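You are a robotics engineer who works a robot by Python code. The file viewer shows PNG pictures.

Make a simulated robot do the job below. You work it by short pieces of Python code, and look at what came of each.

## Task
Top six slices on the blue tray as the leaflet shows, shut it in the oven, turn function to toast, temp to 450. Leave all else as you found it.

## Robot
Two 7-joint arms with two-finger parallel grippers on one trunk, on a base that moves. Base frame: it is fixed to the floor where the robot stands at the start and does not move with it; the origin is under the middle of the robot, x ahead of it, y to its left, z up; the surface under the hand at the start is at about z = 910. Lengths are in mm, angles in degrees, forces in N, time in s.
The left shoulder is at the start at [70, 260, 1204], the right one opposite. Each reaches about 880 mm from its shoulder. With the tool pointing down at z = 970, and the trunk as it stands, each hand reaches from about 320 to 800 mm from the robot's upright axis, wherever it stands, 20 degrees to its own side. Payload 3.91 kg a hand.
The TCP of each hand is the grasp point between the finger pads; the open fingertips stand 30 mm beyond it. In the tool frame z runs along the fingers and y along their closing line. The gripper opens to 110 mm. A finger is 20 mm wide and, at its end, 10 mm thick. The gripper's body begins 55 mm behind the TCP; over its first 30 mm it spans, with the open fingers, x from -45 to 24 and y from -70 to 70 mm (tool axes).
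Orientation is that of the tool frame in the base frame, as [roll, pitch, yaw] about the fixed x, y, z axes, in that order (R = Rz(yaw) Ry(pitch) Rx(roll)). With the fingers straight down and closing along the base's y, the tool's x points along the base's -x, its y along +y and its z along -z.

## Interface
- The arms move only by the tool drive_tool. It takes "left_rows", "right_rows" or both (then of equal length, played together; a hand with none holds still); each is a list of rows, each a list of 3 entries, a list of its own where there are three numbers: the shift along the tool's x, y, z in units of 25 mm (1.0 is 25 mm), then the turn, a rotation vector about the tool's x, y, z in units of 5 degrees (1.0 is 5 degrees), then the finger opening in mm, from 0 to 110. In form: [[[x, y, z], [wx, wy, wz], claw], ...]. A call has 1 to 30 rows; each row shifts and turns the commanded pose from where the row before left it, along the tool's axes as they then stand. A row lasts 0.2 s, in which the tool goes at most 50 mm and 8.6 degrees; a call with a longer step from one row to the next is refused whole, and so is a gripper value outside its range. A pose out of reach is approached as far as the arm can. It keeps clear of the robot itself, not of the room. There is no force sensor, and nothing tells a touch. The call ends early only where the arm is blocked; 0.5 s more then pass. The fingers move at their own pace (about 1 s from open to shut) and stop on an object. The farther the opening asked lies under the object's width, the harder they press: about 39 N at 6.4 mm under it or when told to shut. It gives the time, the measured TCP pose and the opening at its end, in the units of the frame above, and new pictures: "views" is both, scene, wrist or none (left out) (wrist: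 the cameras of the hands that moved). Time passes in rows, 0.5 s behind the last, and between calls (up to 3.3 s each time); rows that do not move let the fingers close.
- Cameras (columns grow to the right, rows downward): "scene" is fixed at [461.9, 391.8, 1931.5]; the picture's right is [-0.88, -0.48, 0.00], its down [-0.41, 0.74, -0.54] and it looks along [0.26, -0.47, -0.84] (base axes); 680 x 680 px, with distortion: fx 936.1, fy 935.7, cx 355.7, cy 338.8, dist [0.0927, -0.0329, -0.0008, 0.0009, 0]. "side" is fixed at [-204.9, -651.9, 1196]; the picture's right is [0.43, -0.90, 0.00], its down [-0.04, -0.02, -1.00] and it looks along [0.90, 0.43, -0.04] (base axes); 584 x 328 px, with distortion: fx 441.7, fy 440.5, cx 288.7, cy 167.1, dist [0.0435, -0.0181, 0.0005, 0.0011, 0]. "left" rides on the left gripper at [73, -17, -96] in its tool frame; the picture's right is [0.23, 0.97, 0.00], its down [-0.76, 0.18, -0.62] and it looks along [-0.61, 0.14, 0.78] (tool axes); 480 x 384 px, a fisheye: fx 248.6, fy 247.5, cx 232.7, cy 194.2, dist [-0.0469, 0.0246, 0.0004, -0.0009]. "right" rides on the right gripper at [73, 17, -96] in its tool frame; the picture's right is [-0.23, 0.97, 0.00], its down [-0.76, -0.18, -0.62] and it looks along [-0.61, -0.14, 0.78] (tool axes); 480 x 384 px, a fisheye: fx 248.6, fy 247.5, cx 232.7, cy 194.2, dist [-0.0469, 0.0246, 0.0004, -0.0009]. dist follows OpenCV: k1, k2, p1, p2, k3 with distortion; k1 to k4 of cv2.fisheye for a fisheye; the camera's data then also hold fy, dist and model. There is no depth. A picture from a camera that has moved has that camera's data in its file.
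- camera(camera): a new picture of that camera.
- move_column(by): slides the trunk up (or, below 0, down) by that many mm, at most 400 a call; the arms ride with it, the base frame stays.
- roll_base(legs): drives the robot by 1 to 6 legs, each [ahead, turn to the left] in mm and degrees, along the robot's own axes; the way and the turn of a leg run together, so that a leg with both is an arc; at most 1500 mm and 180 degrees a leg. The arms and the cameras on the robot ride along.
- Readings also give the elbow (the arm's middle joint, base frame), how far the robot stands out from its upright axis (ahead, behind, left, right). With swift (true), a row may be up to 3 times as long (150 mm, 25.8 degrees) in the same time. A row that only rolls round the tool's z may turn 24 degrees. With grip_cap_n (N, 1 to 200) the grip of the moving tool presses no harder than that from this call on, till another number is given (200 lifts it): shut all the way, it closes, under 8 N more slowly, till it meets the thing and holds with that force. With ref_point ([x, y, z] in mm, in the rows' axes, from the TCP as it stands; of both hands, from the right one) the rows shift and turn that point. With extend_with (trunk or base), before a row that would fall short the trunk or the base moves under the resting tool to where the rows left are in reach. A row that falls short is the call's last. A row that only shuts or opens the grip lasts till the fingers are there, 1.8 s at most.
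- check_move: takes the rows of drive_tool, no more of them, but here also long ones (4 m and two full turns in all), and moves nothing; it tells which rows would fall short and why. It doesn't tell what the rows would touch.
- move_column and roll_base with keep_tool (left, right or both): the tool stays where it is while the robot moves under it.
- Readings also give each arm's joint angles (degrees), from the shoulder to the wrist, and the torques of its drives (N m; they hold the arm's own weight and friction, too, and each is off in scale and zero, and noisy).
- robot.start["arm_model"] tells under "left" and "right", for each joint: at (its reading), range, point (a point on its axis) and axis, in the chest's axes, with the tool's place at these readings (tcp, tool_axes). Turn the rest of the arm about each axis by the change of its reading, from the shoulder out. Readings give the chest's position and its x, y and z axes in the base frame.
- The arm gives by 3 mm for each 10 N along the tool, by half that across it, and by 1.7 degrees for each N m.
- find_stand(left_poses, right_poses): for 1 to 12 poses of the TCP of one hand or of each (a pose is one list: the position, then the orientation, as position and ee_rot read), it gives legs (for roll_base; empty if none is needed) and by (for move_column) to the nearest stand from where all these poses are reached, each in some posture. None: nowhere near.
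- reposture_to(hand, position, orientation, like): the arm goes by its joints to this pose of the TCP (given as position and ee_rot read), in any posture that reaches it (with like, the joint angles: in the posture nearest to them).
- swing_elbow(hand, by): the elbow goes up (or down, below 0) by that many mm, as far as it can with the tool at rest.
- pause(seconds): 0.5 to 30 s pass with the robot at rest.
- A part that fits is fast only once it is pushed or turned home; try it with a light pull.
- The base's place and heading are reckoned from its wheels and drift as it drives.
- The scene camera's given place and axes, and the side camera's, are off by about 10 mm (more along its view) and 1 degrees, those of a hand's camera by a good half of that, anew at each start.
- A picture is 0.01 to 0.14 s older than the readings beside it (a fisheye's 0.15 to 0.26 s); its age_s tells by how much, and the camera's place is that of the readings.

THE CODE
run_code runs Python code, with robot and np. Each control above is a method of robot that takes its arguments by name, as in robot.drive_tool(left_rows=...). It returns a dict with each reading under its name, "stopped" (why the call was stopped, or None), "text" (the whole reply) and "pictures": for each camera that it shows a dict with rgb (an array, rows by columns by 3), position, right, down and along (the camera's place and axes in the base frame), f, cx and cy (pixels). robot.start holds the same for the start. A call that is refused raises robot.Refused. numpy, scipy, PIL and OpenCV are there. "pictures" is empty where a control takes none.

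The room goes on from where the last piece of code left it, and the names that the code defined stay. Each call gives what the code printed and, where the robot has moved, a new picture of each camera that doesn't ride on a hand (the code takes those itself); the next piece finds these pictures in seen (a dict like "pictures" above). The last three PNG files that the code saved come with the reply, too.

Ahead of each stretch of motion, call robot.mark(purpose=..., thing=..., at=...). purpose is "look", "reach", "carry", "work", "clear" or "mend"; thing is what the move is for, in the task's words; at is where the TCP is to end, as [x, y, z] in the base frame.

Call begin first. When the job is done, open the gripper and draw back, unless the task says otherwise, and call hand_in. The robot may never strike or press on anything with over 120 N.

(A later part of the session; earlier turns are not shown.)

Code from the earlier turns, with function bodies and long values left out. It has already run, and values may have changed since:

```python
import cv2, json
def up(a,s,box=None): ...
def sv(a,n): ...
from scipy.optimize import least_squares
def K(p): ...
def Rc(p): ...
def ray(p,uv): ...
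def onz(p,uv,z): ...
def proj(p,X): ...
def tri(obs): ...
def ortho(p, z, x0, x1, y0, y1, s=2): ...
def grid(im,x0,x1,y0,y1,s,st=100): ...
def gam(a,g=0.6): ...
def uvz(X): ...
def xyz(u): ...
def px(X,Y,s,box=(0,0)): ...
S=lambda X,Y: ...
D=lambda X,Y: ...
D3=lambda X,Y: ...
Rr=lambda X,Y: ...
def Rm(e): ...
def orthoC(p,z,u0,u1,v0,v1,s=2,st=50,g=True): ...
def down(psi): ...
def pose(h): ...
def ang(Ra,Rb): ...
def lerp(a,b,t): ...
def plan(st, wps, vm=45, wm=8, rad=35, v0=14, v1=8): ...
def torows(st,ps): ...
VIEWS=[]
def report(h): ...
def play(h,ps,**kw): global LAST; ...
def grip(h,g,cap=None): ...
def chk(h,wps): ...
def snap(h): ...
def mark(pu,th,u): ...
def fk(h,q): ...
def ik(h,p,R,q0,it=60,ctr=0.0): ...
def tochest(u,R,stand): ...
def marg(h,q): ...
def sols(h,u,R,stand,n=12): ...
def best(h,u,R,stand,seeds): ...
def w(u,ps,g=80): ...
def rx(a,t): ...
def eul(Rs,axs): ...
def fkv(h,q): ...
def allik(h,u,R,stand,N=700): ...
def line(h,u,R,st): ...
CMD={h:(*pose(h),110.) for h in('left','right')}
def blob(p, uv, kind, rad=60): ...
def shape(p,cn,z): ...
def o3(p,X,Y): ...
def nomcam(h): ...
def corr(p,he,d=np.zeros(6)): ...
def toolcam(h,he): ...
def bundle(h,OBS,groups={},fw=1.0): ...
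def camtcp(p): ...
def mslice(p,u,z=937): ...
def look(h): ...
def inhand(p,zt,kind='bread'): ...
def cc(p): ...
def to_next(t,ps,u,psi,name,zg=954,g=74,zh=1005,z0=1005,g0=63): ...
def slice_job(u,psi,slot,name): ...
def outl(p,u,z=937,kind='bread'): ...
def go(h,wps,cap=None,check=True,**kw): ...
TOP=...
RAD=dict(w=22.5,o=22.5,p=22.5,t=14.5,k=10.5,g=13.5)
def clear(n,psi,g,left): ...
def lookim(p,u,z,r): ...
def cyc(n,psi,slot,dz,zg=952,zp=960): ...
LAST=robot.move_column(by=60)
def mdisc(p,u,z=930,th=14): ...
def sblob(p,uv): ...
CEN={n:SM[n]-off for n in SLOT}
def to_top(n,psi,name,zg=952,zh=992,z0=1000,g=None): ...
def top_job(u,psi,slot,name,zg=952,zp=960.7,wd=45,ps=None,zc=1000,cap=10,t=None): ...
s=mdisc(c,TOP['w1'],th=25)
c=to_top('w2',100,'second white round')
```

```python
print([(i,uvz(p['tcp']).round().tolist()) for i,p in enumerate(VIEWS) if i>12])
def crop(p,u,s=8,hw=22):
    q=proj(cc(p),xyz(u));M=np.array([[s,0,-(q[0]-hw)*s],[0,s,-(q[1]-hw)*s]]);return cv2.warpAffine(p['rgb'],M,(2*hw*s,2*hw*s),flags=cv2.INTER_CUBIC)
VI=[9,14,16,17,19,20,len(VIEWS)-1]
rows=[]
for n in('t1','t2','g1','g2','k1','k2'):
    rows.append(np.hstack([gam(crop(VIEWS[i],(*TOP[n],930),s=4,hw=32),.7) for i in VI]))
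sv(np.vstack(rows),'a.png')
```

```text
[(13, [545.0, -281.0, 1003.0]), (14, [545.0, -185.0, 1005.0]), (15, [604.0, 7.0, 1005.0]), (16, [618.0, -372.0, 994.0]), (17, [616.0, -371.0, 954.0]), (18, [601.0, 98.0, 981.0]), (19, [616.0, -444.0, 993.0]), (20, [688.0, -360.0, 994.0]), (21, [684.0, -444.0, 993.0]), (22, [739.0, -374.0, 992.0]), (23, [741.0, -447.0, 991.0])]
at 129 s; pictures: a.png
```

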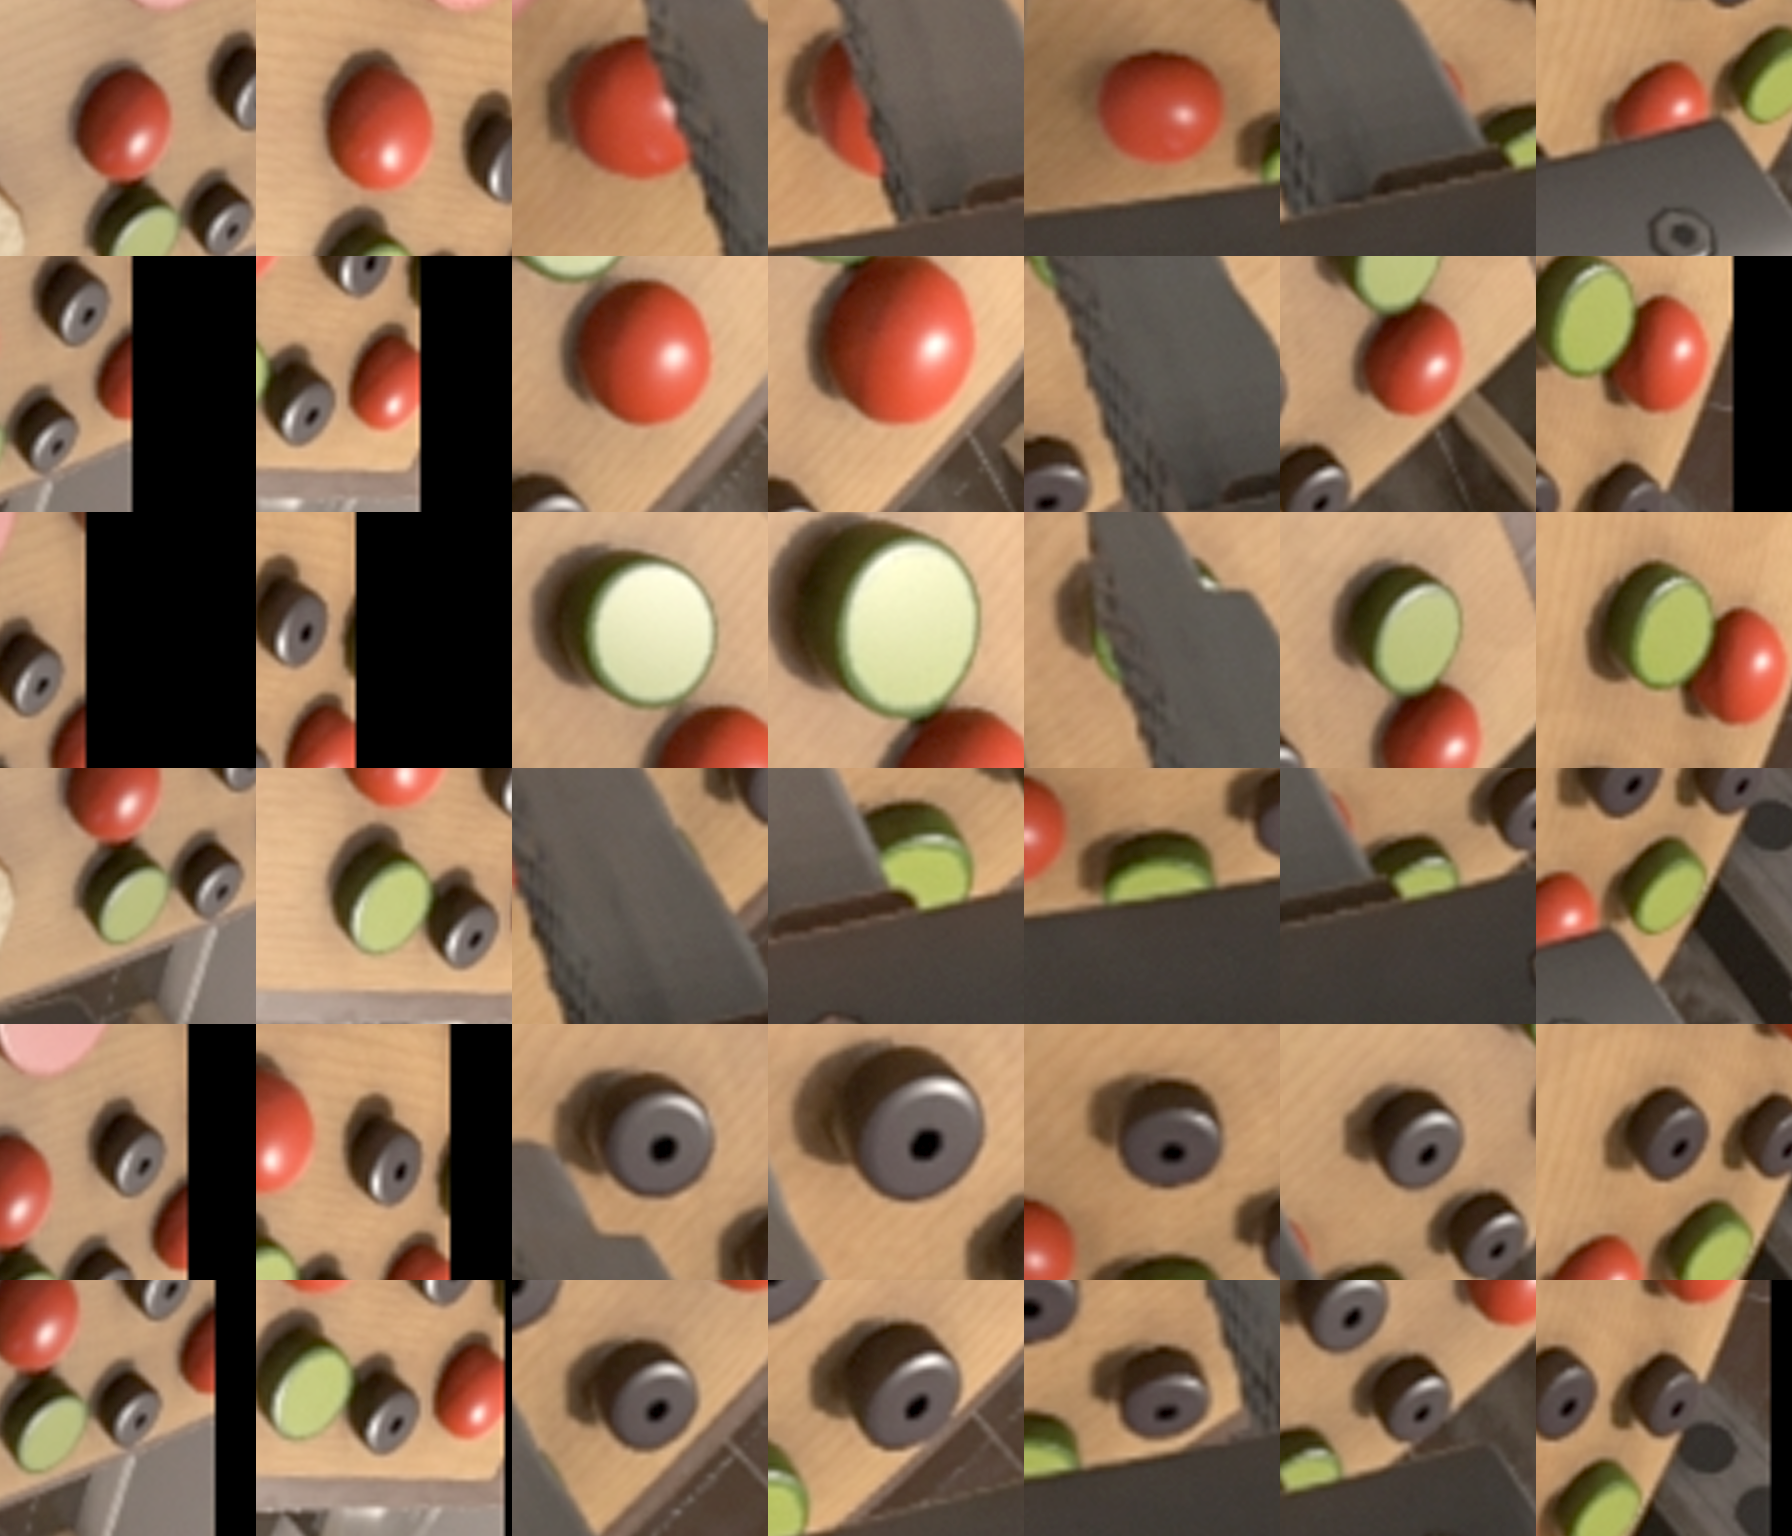

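```python
def ob(n,row,col,X,Y):
    p=VIEWS[VI[col]];q=proj(cc(p),xyz((*TOP[n],930)));return cc(p),q+(np.array([X-256*col,Y-256*row])-128)/4
pts=dict(t1=(0,[(0,125,124),(1,380,128),(4,1161,107)]),t2=(1,[(2,644,352),(3,899,340),(5,1413,359),(6,1659,354)]),
 g1=(2,[(2,652,634),(3,909,627),(5,1416,639),(6,1665,632)]),g2=(3,[(0,128,901),(1,389,906),(6,1669,890)]),
 k1=(4,[(0,144,1166),(1,401,1170),(2,663,1148),(3,926,1144),(4,1172,1153),(5,1427,1154),(6,1680,1148)]),k2=(5,[(0,140,1420),(1,395,1424),(2,657,1410),(3,917,1407),(4,1166,1413),(5,1422,1413),(6,1677,1407)]))
for n,(row,L) in pts.items():
    X,e=tri([ob(n,row,*l) for l in L]);print(n,uvz(X),e);pts[n]=uvz(X)
for n in pts: TOP[n]=tuple(pts[n][:2])
left=set(pts)
for n in['g2','t1','k1','g1','k2','t2']:
    print(n,[(ps,int(clear(n,ps,2*RAD[n[0]]+14,left))) for ps in range(30,166,15)]);left.discard(n)
top_job((741,-447.6),100,'FR','second white round')
c=to_top('g2',90,'first green piece',zg=953);sv(up(c['rgb'],2),'a.png');sv(lookim(c,TOP['g2'],pts['g2'][2],13.5),'b.png')
```

```text
t1 [ 560.8 -362.6  925.8] [0.8, 0.4, 1.2]
t2 [ 524.9 -453.8  925.6] [0.1, 0.7, 0.5, 0.2]
g1 [ 561.9 -461.2  930.6] [0.5, 0.7, 0.8, 0.9]
g2 [ 520.9 -373.6  930. ] [0.8, 1.2, 0.7]
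k1 [ 561.5 -411.8  933.4] [1.4, 1.2, 0.5, 1.1, 0.7, 0.7, 0.3]
k2 [ 515.4 -411.6  933.2] [1.2, 1.1, 0.5, 1.1, 0.6, 0.4, 0.3]
g2 [(30, 3), (45, 10), (60, 5), (75, -2), (90, -4), (105, -3), (120, -4), (135, -2), (150, -3), (165, -2)]
t1 [(30, 7), (45, 14), (60, 21), (75, 27), (90, 30), (105, 25), (120, 22), (135, 14), (150, 8), (165, 5)]
k1 [(30, 7), (45, 12), (60, 7), (75, 6), (90, 8), (105, 6), (120, 7), (135, 12), (150, 7), (165, 6)]
g1 [(30, 3), (45, -3), (60, -8), (75, -7), (90, -8), (105, -7), (120, 0), (135, 6), (150, 12), (165, 18)]
k2 [(30, 0), (45, 1), (60, 7), (75, 13), (90, 18), (105, 22), (120, 17), (135, 11), (150, 5), (165, 0)]
t2 [(30, 99), (45, 99), (60, 99), (75, 99), (90, 99), (105, 99), (120, 99), (135, 99), (150, 99), (165, 99)]
right t 130.7 uvz [ 739.6 -448.7  953.9] err [-1.4 -1.1  1.9] 0.1deg grip 58.3 J [77.7, 66.4, -120.8, 37.8, -57.2, 28.3, 3.7] elb [ 521.7 -371.5 1309.1] stop None
right t 132.1 uvz [ 739.3 -448.4  953.9] err [-1.7 -0.8  1.9] 0.0deg grip 44.2 J [77.7, 66.4, -120.7, 37.9, -57.2, 28.3, 3.9] elb [ 517.8 -377.6 1308.5] stop None
right t 135.6 uvz [604.5   6.1 964.6] err [ 0.5 -1.5  3.9] 0.1deg grip 44.2 J [84.5, 40.5, -108.6, 94.7, -68.3, -5.9, 76.2] elb [ 576.  -208.1 1318. ] stop None
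right t 136.4 uvz [604.6   6.5 964.5] err [ 0.7 -1.2  3.8] 0.1deg grip 56.2 J [84.5, 40.5, -108.6, 94.6, -68.3, -5.9, 76.2] elb [ 579.4 -206.5 1320.7] stop None
right t 139.5 uvz [ 520.6 -372.9  993.1] err [-0.3  0.7  1.1] 0.3deg grip 41.6 J [86.1, 100.6, -109.6, 115.2, -68.5, -9.0, 45.1] elb [ 367.5 -522.1 1348.9] stop None
  cam-tcp err [-0.7  1.3  0.6] rot [-0.0, 0.29, 0.11]
at 139 s; pictures: scene, side, a.png, b.png
```

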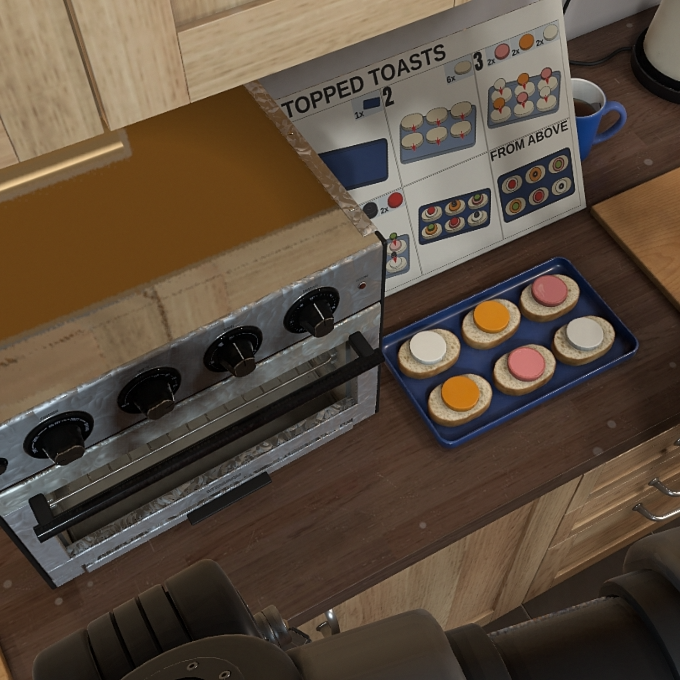

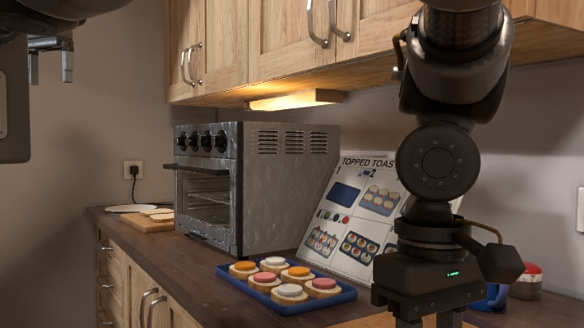

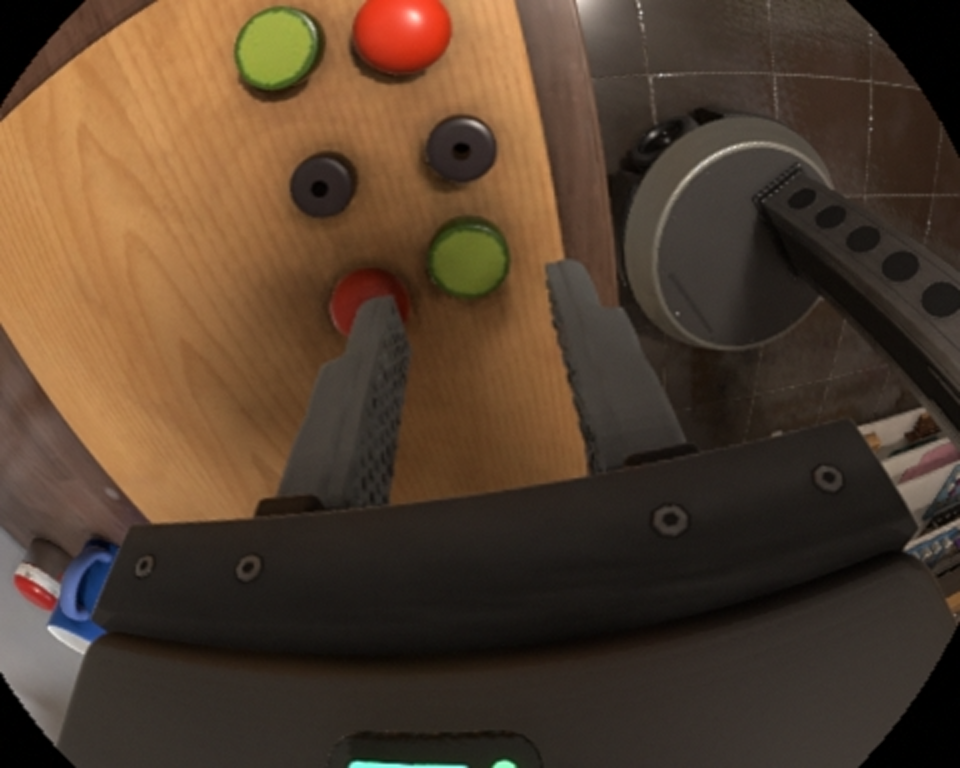

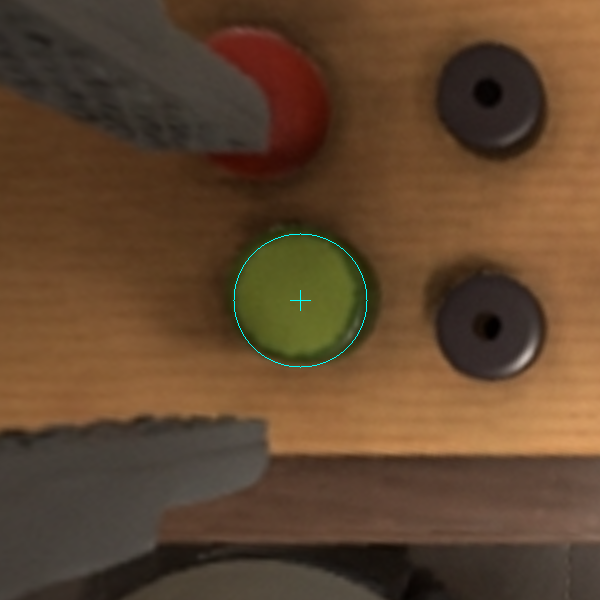

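```python
sc=seen['scene'];DC={}
for n,t in CEN.items():
    cn=blob(sc,proj(sc,xyz((t[0]+2.8,t[1]+9.6,938))),14);X=cv2.convexHull(uvz(onz(sc,cn,938))[:,:2].astype(np.float32))[:,0]
    s=least_squares(lambda x:np.linalg.norm(X-x[:2],axis=1)-x[2],[*t,20],loss='soft_l1',f_scale=.4).x;DC[n]=s[:2]-[2.8,9.6];print(n,DC[n]-t,s[2])
def small_job(u,psi,slot,name,wd,zg=954,zp=972.3,ps=None,cap=8,pre=None):
    mark('reach',name,(*u,zg));g=CMD['right'][2]
    go('right',(pre or [])+[w((*u,zg),psi,g)],v1=6,rad=8);grip('right',0,cap=cap)
    d=look('right');sv(up(d['rgb'],2),'d.png')
    assert abs(LAST['right_grip_width']-wd)<4
    t=DC[slot];ps=ps or float(np.clip(psi,70,120));mark('carry',name,(*t,zp))
    go('right',[w((*u,1012),psi,0),w((*t,1012),ps,0),w((*t,zp),ps,0)],rad=28,v1=5)
    mark('clear',name,(*t,1012));grip('right',wd+13)
u=(521.2,-373.4)
small_job(u,50,'FL','first green piece',26.5,pre=[w((*u,974),50,41)])
c=to_top('g1',152,'second green piece',zg=954,z0=1012);sv(up(c['rgb'],2),'a.png');sv(lookim(c,TOP['g1'],930.3,13.5),'b.png')
```

```text
BL [0.6 2.4] 22.71731535124512
BM [0.5 0.7] 21.958988786756198
BR [1.5 0.5] 22.081979554098492
FL [0.4 0.9] 22.130097766492142
FM [-1.2 -0.1] 21.559962300151675
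FR [0.3 0.7] 22.6179131540968
right t 141.6 uvz [ 522.  -372.9  955.5] err [0.8 0.5 1.5] 0.2deg grip 41.6 J [84.7, 97.5, -117.6, 111.5, -58.9, -10.7, 83.1] elb [ 381.6 -514.2 1343.9] stop None
right t 142.9 uvz [ 521.5 -373.2  954. ] err [0.3 0.2 0. ] 0.2deg grip 27.0 J [84.6, 97.5, -117.6, 111.5, -58.7, -10.7, 83.1] elb [ 381.6 -514.2 1343.9] stop None
  cam-tcp err [ 2.1 -0.  -0.3] rot [0.14, 0.08, 0.06]
right t 147.0 uvz [605.3 190.8 971.2] err [ 0.  -0.7 -1.1] 0.2deg grip 27.0 J [87.8, 11.1, -115.5, 64.2, -65.6, 9.1, 108.2] elb [ 541.   -16.6 1330.4] stop None
right t 147.6 uvz [606.1 190.  971.5] err [ 0.9 -1.5 -0.8] 0.2deg grip 39.3 J [87.8, 11.1, -115.5, 64.0, -65.6, 9.2, 108.0] elb [ 541.   -16.6 1330.4] stop None
right t 151.7 uvz [ 562.6 -462.5  992.4] err [ 0.8 -1.4  0.4] 0.2deg grip 40.4 J [96.1, 102.8, -116.0, 93.9, -70.2, -2.5, -38.7] elb [ 355.4 -528.1 1341. ] stop None
  cam-tcp err [ 0.7 -0.3 -0.1] rot [0.22, 0.18, 0.11]
at 152 s; pictures: scene, side, d.png, a.png, b.png
```

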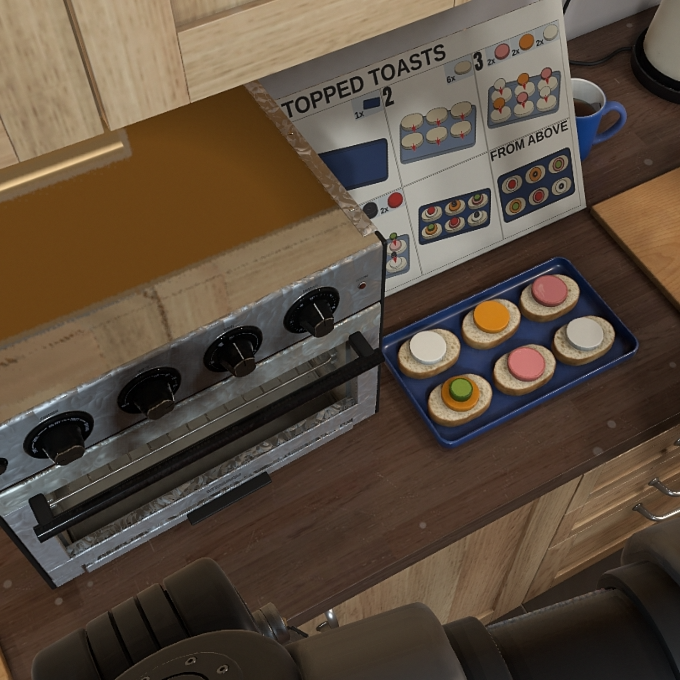

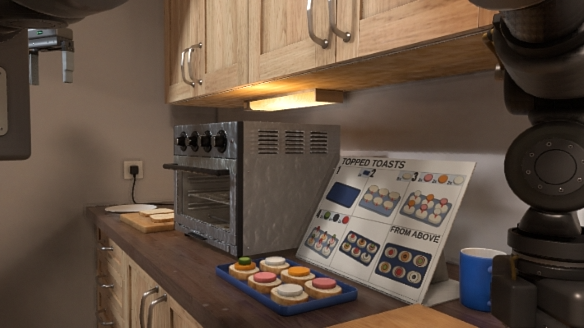

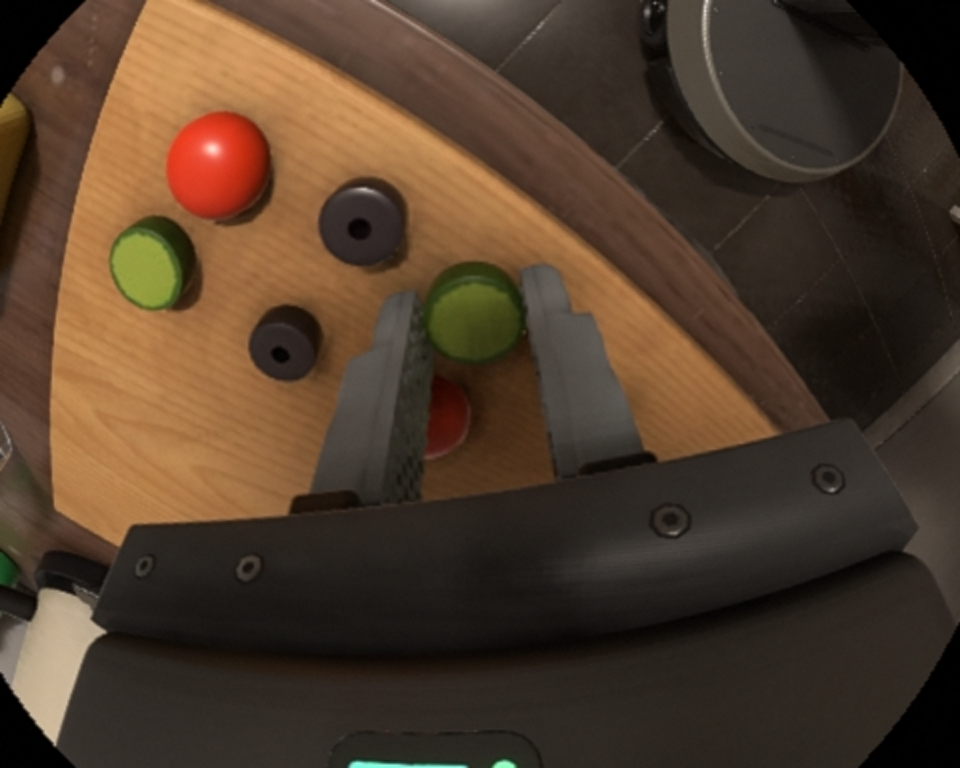

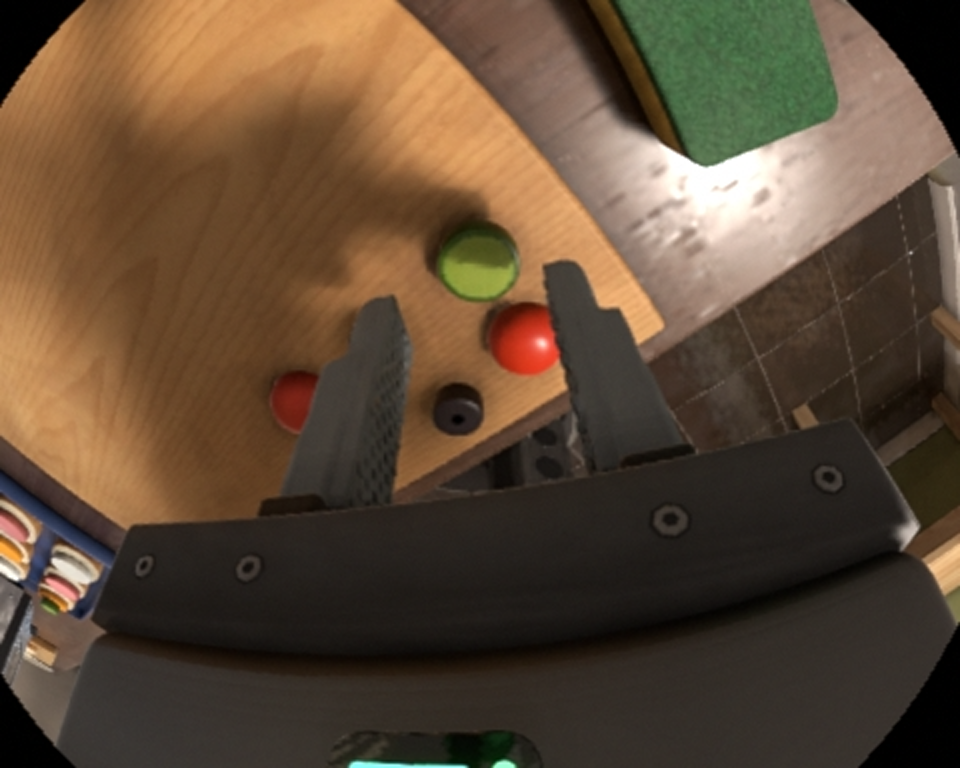

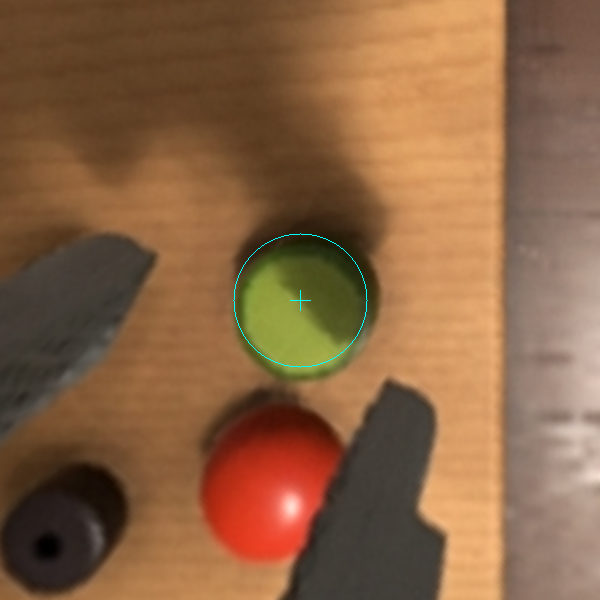

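```python
small_job((560.8,-461.8),152,'BR','second green piece',26.5)
c=to_top('k1',110,'first black piece',zg=954,z0=1012);sv(up(c['rgb'],2),'a.png');sv(lookim(c,TOP['k1'],933.3,10.5),'b.png')
```

```text
right t 152.9 uvz [ 560.1 -462.4  955.5] err [-0.7 -0.6  1.5] 0.2deg grip 40.4 J [93.4, 100.1, -123.7, 92.0, -59.8, -1.5, -37.9] elb [ 368.8 -520.3 1341. ] stop None
right t 154.2 uvz [ 560.1 -462.3  955.2] err [-0.7 -0.5  1.2] 0.2deg grip 27.0 J [93.2, 100.1, -123.7, 92.1, -59.5, -1.6, -37.9] elb [ 368.8 -520.3 1341. ] stop None
  cam-tcp err [-0.6 -0.1 -0.7] rot [0.16, -0.01, 0.04]
right t 157.9 uvz [680.2   8.2 973.6] err [0.  0.3 1.3] 0.3deg grip 27.1 J [86.0, 37.2, -110.1, 75.5, -67.3, 2.5, 41.5] elb [ 578.4 -187.  1330.6] stop None
right t 158.7 uvz [680.1   8.2 973.3] err [-0.1  0.3  1. ] 0.2deg grip 39.8 J [85.9, 37.2, -110.0, 75.4, -67.4, 2.5, 42.0] elb [ 576.7 -182.5 1330.5] stop None
right t 162.0 uvz [ 560.7 -412.4  993.6] err [-0.8 -0.6  1.6] 0.2deg grip 36.8 J [88.4, 99.3, -111.3, 102.1, -67.5, -4.2, 14.4] elb [ 374.2 -519.3 1350.5] stop None
  cam-tcp err [-0.9 -0.4 -0.7] rot [0.14, 0.09, -0.16]
at 162 s; pictures: scene, side, d.png, a.png, b.png
```

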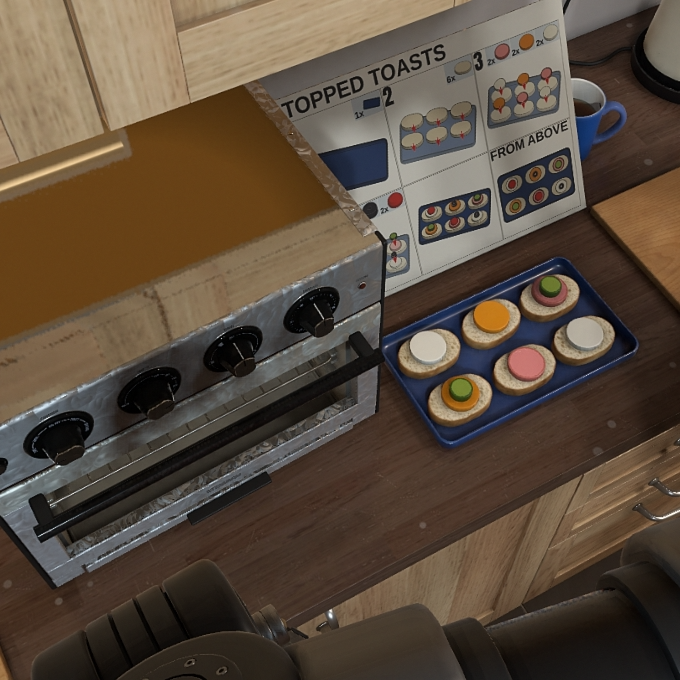

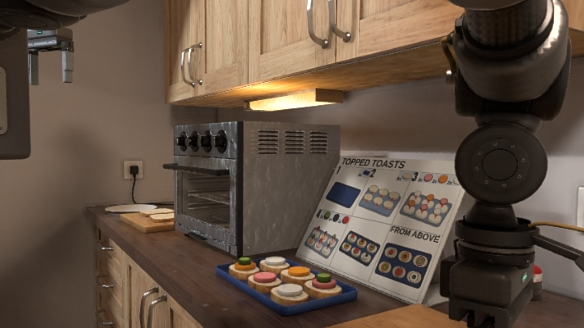

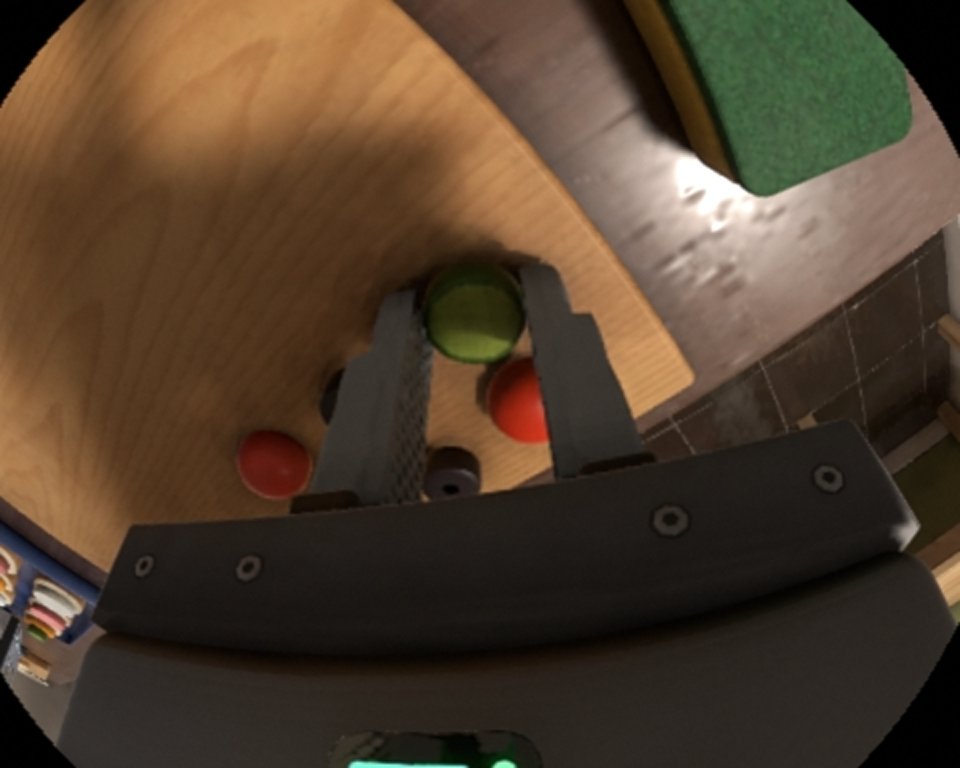

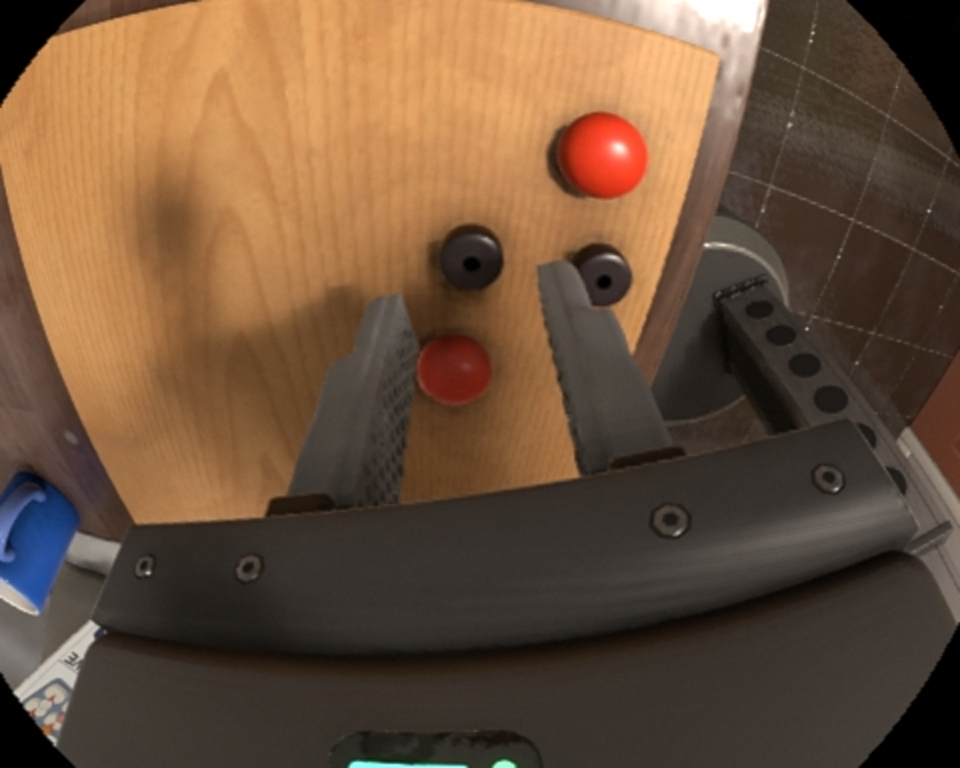

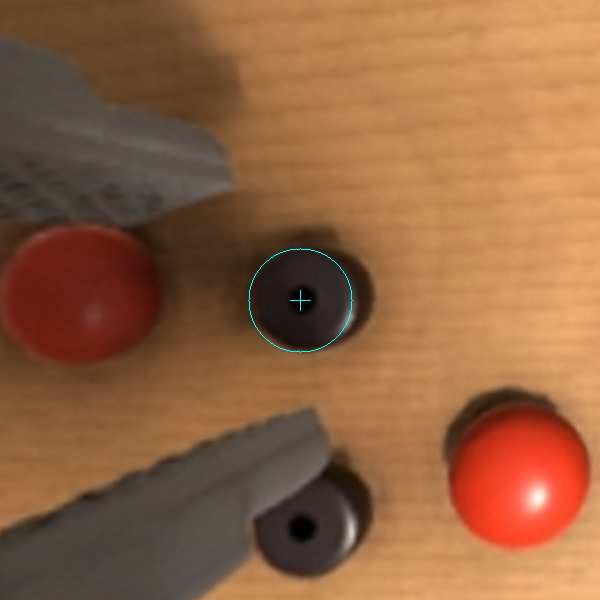

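```python
small_job((561.7,-412),110,'BM','first black piece',21,zg=954.5,zp=972.6)
TOP['k2']=(515.8,-411.9)
c=to_top('k2',105,'second black piece',zg=954,z0=1012);sv(lookim(c,TOP['k2'],933.3,10.5),'c.png')
small_job(TOP['k2'],105,'FR','second black piece',21,zg=954.5,zp=972.6)
c=to_top('t1',95,'first tomato',zg=953.5,z0=1012);sv(up(c['rgb'],2),'a.png');sv(lookim(c,TOP['t1'],925.8,14.5),'b.png')
```

```text
right t 163.4 uvz [ 562.8 -412.4  955. ] err [ 1.1 -0.4  0.5] 0.2deg grip 36.8 J [84.4, 96.1, -117.1, 99.4, -57.5, -4.6, 14.4] elb [ 391.8 -507.9 1349.3] stop None
right t 165.3 uvz [ 561.2 -411.5  954.7] err [-0.5  0.5  0.2] 0.2deg grip 21.1 J [84.3, 96.1, -116.9, 99.4, -57.7, -4.5, 14.4] elb [ 391.8 -507.9 1349.3] stop None
  cam-tcp err [ 0.   0.4 -0.3] rot [-0.09, 0.02, -0.03]
right t 169.4 uvz [681.4  95.7 973. ] err [-0.3 -1.4  0.4] 0.2deg grip 21.1 J [84.8, 23.1, -110.0, 59.7, -68.6, 6.7, 51.2] elb [ 565.1  -90.6 1320.6] stop None
right t 169.9 uvz [681.7  95.6 972.9] err [-0.1 -1.4  0.3] 0.2deg grip 33.7 J [84.8, 23.0, -110.0, 59.5, -68.6, 6.8, 51.2] elb [ 563.4  -92.3 1319.2] stop None
right t 173.7 uvz [ 517.2 -415.1  994.2] err [ 1.4 -3.2  2.2] 0.1deg grip 33.7 J [92.1, 105.5, -114.5, 110.4, -69.2, -8.1, 20.9] elb [ 335.5 -533.2 1347.3] stop None
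  cam-tcp err [ 1.1 -1.3  0.1] rot [0.04, 0.11, 0.05]
right t 174.7 uvz [ 514.4 -412.9  954.7] err [-1.4 -1.   0.2] 0.2deg grip 33.7 J [89.8, 102.3, -122.2, 107.5, -58.9, -9.3, 20.1] elb [ 354.6 -525.8 1344.6] stop None
right t 176.4 uvz [ 514.3 -412.8  954.8] err [-1.5 -0.9  0.3] 0.2deg grip 20.8 J [89.7, 102.3, -122.1, 107.5, -58.9, -9.2, 20.1] elb [ 354.6 -525.8 1344.6] stop None
  cam-tcp err [-0.5  0.1  0.3] rot [0.03, 0.2, 0.14]
right t 179.9 uvz [604.8   7.8 972.3] err [ 0.6 -0.5 -0.3] 0.2deg grip 20.8 J [85.9, 40.6, -109.7, 95.2, -68.1, -4.9, 71.7] elb [ 576.6 -207.9 1328.6] stop None
right t 180.5 uvz [604.9   8.  972.1] err [ 0.7 -0.3 -0.5] 0.2deg grip 33.8 J [85.9, 40.5, -109.7, 95.2, -68.0, -4.9, 71.6] elb [ 576.6 -207.9 1328.6] stop None
right t 183.5 uvz [ 561.6 -363.1  992.6] err [ 0.8 -0.5  0.6] 0.3deg grip 42.6 J [84.7, 94.8, -108.7, 107.8, -67.0, -6.5, 39.1] elb [ 401.2 -502.7 1354.6] stop None
  cam-tcp err [-0.6  0.4 -0.4] rot [0.01, 0.2, -0.2]
at 184 s; pictures: scene, side, d.png, a.png, b.png
```

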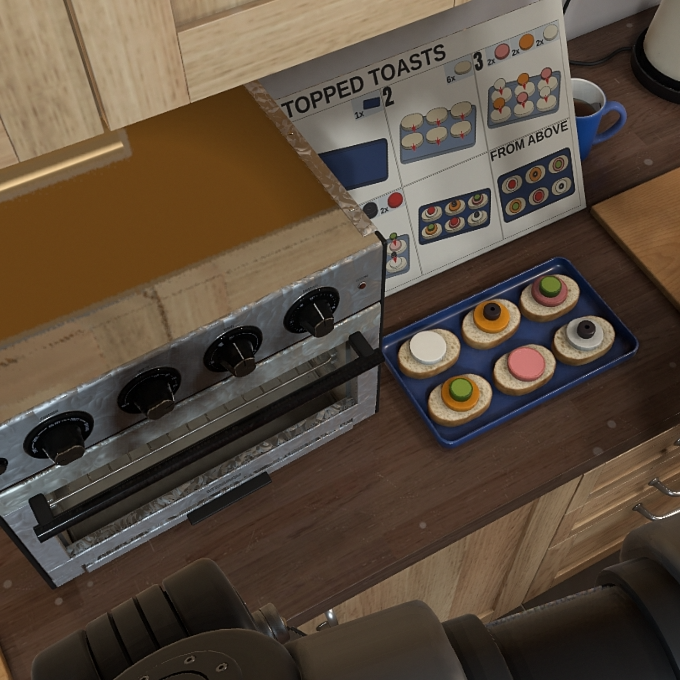

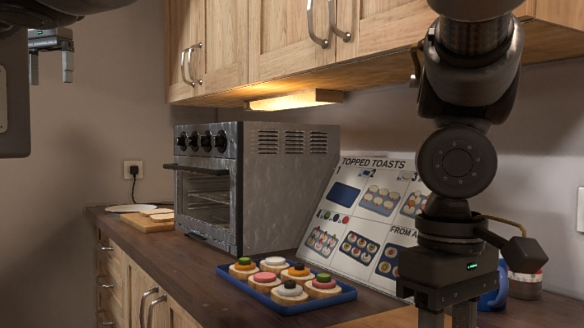

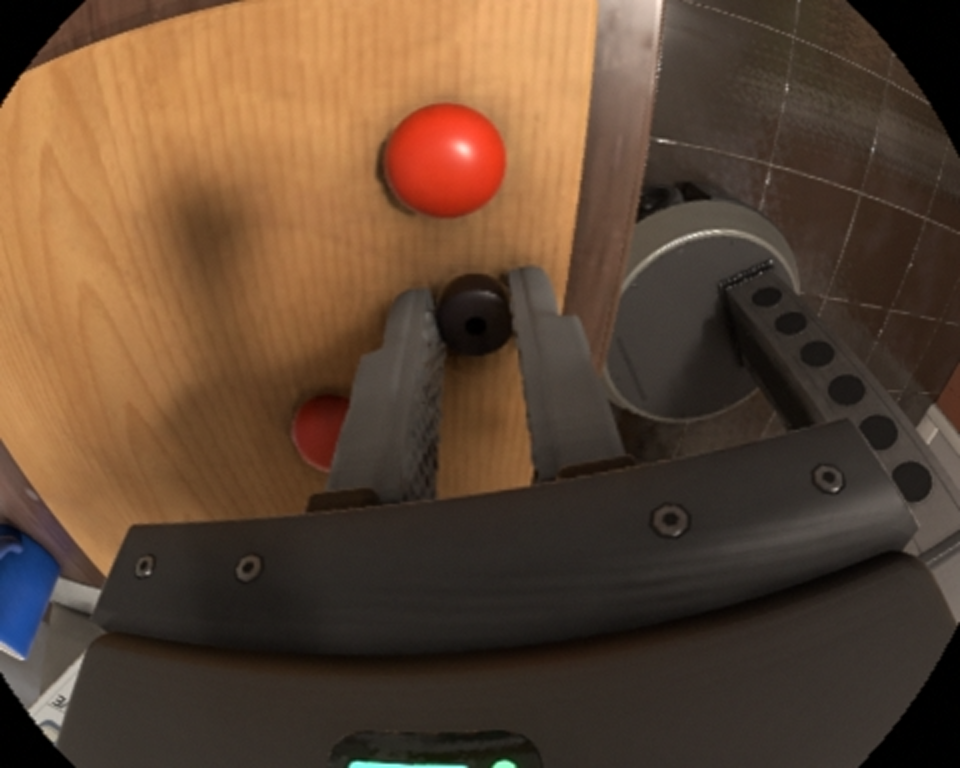

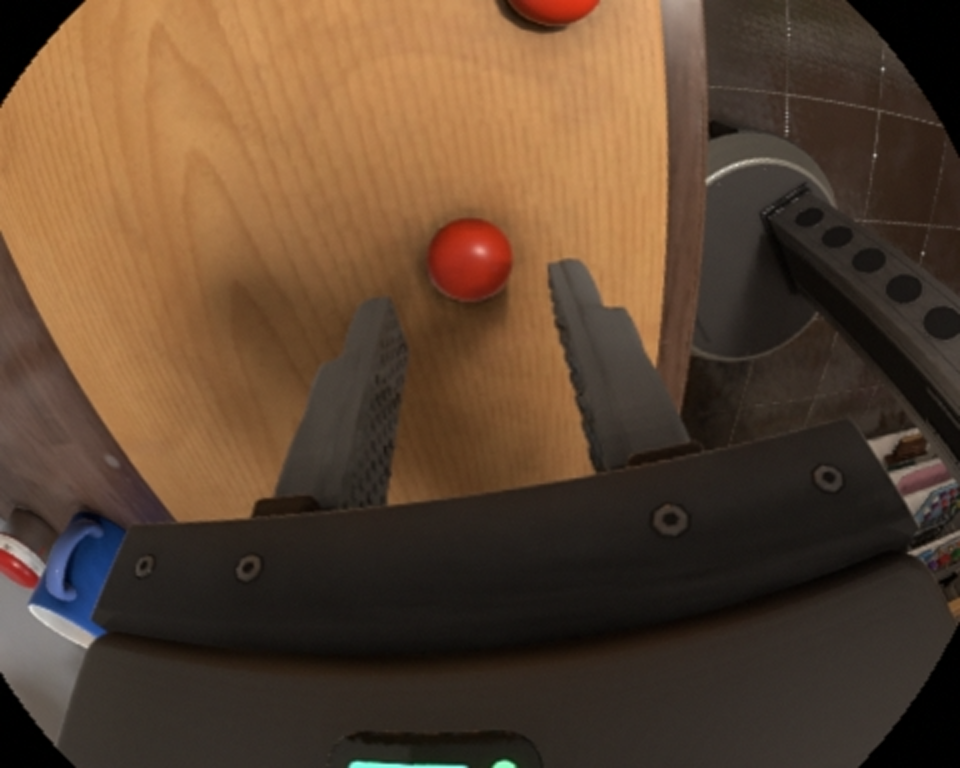

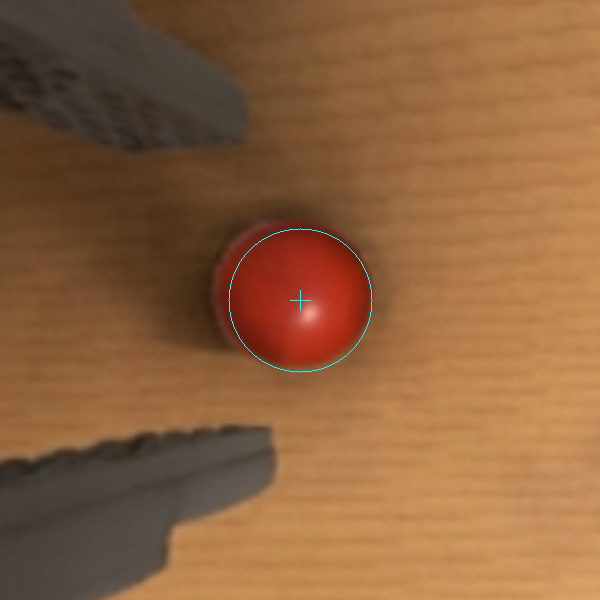

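```python
u=(562,-361.3);mark('reach','first tomato',(*u,953))
go('right',[w((*u,953),95,43)],v1=6);grip('right',0,cap=8)
d=look('right');sv(up(d['rgb'],2),'d.png')
```

```text
right t 184.6 uvz [ 562.1 -362.2  954.5] err [ 0.1 -0.9  1.5] 0.1deg grip 42.7 J [79.9, 91.5, -113.0, 104.3, -57.7, -7.5, 38.3] elb [ 414.1 -492.7 1347.2] stop None
right t 186.0 uvz [ 562.3 -361.6  954.5] err [ 0.3 -0.3  1.5] 0.1deg grip 28.9 J [79.8, 91.5, -112.9, 104.4, -57.7, -7.5, 38.2] elb [ 414.1 -492.7 1347.2] stop None
  cam-tcp err [0.  0.6 0.3] rot [0.05, 0.05, -0.04]
at 186 s; pictures: scene, side, d.png
```

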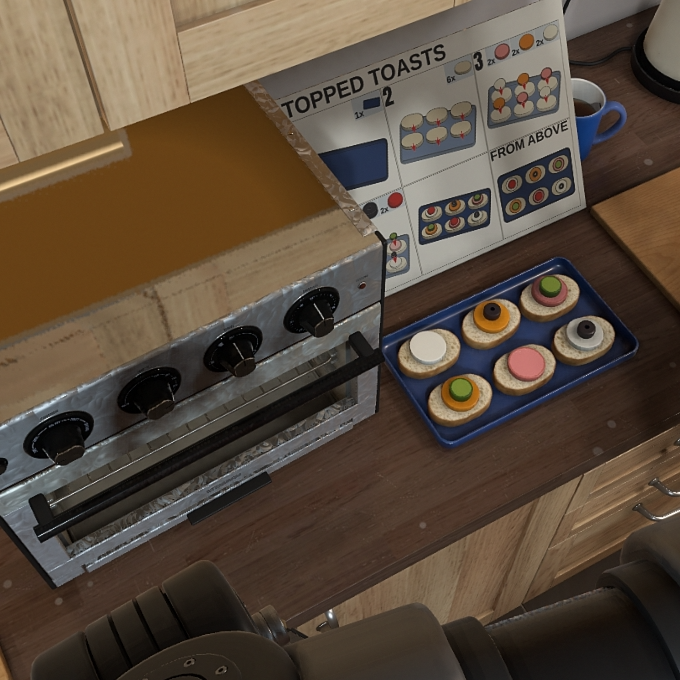

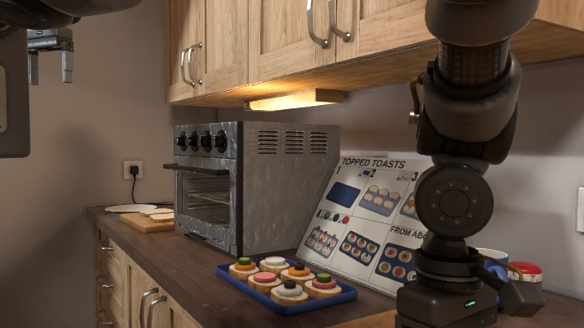

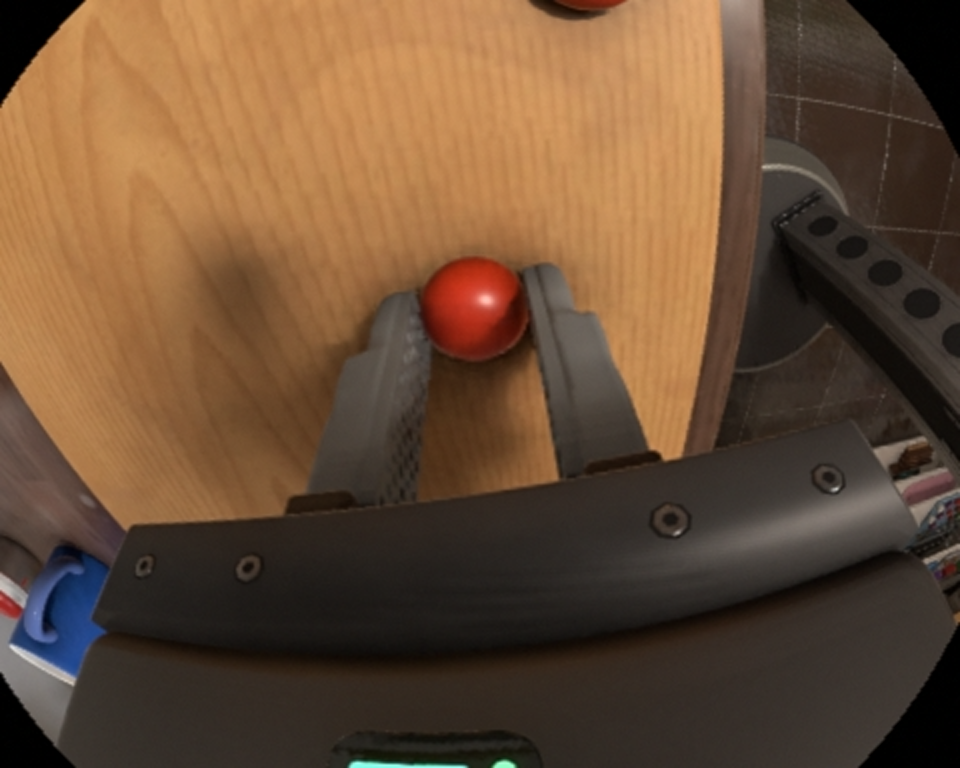

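```python
def carry_small(u,psi,slot,name,wd,zp=971.8):
    t=DC[slot];mark('carry',name,(*t,zp))
    go('right',[w((*u,1012),psi,0),w((*t,1012),psi,0),w((*t,zp),psi,0)],rad=28,v1=5)
    assert abs(LAST['right_grip_width']-wd)<3
    mark('clear',name,(*t,1012));grip('right',wd+13)
DC['BL']=DC['BL']-[0,1]
carry_small(u,95,'BL','first tomato',29)
c=to_top('t2',90,'second tomato',zg=953,z0=1012);sv(up(c['rgb'],2),'a.png');sv(lookim(c,TOP['t2'],925.8,14.5),'b.png')
```

```text
right t 190.1 uvz [679.8 190.7 971.6] err [-0.9  0.1 -0.2] 0.1deg grip 28.9 J [82.5, 0.6, -121.0, 25.4, -68.4, 24.0, 59.1] elb [ 499.9   38.8 1299.4] stop None
right t 190.9 uvz [681.9 190.3 971.1] err [ 1.2 -0.4 -0.7] 0.1deg grip 41.8 J [82.5, 0.4, -121.3, 25.1, -68.4, 24.4, 59.0] elb [ 499.9   38.8 1299.4] stop None
right t 195.1 uvz [ 526.3 -456.6  994.6] err [ 1.4 -2.9  2.6] 0.1deg grip 41.8 J [88.1, 107.0, -111.3, 102.8, -67.1, -4.4, 27.3] elb [ 328.2 -540.7 1352.9] stop None
  cam-tcp err [ 2.3 -0.3  0.8] rot [0.21, -0.1, 0.06]
at 195 s; pictures: scene, side, a.png, b.png
```

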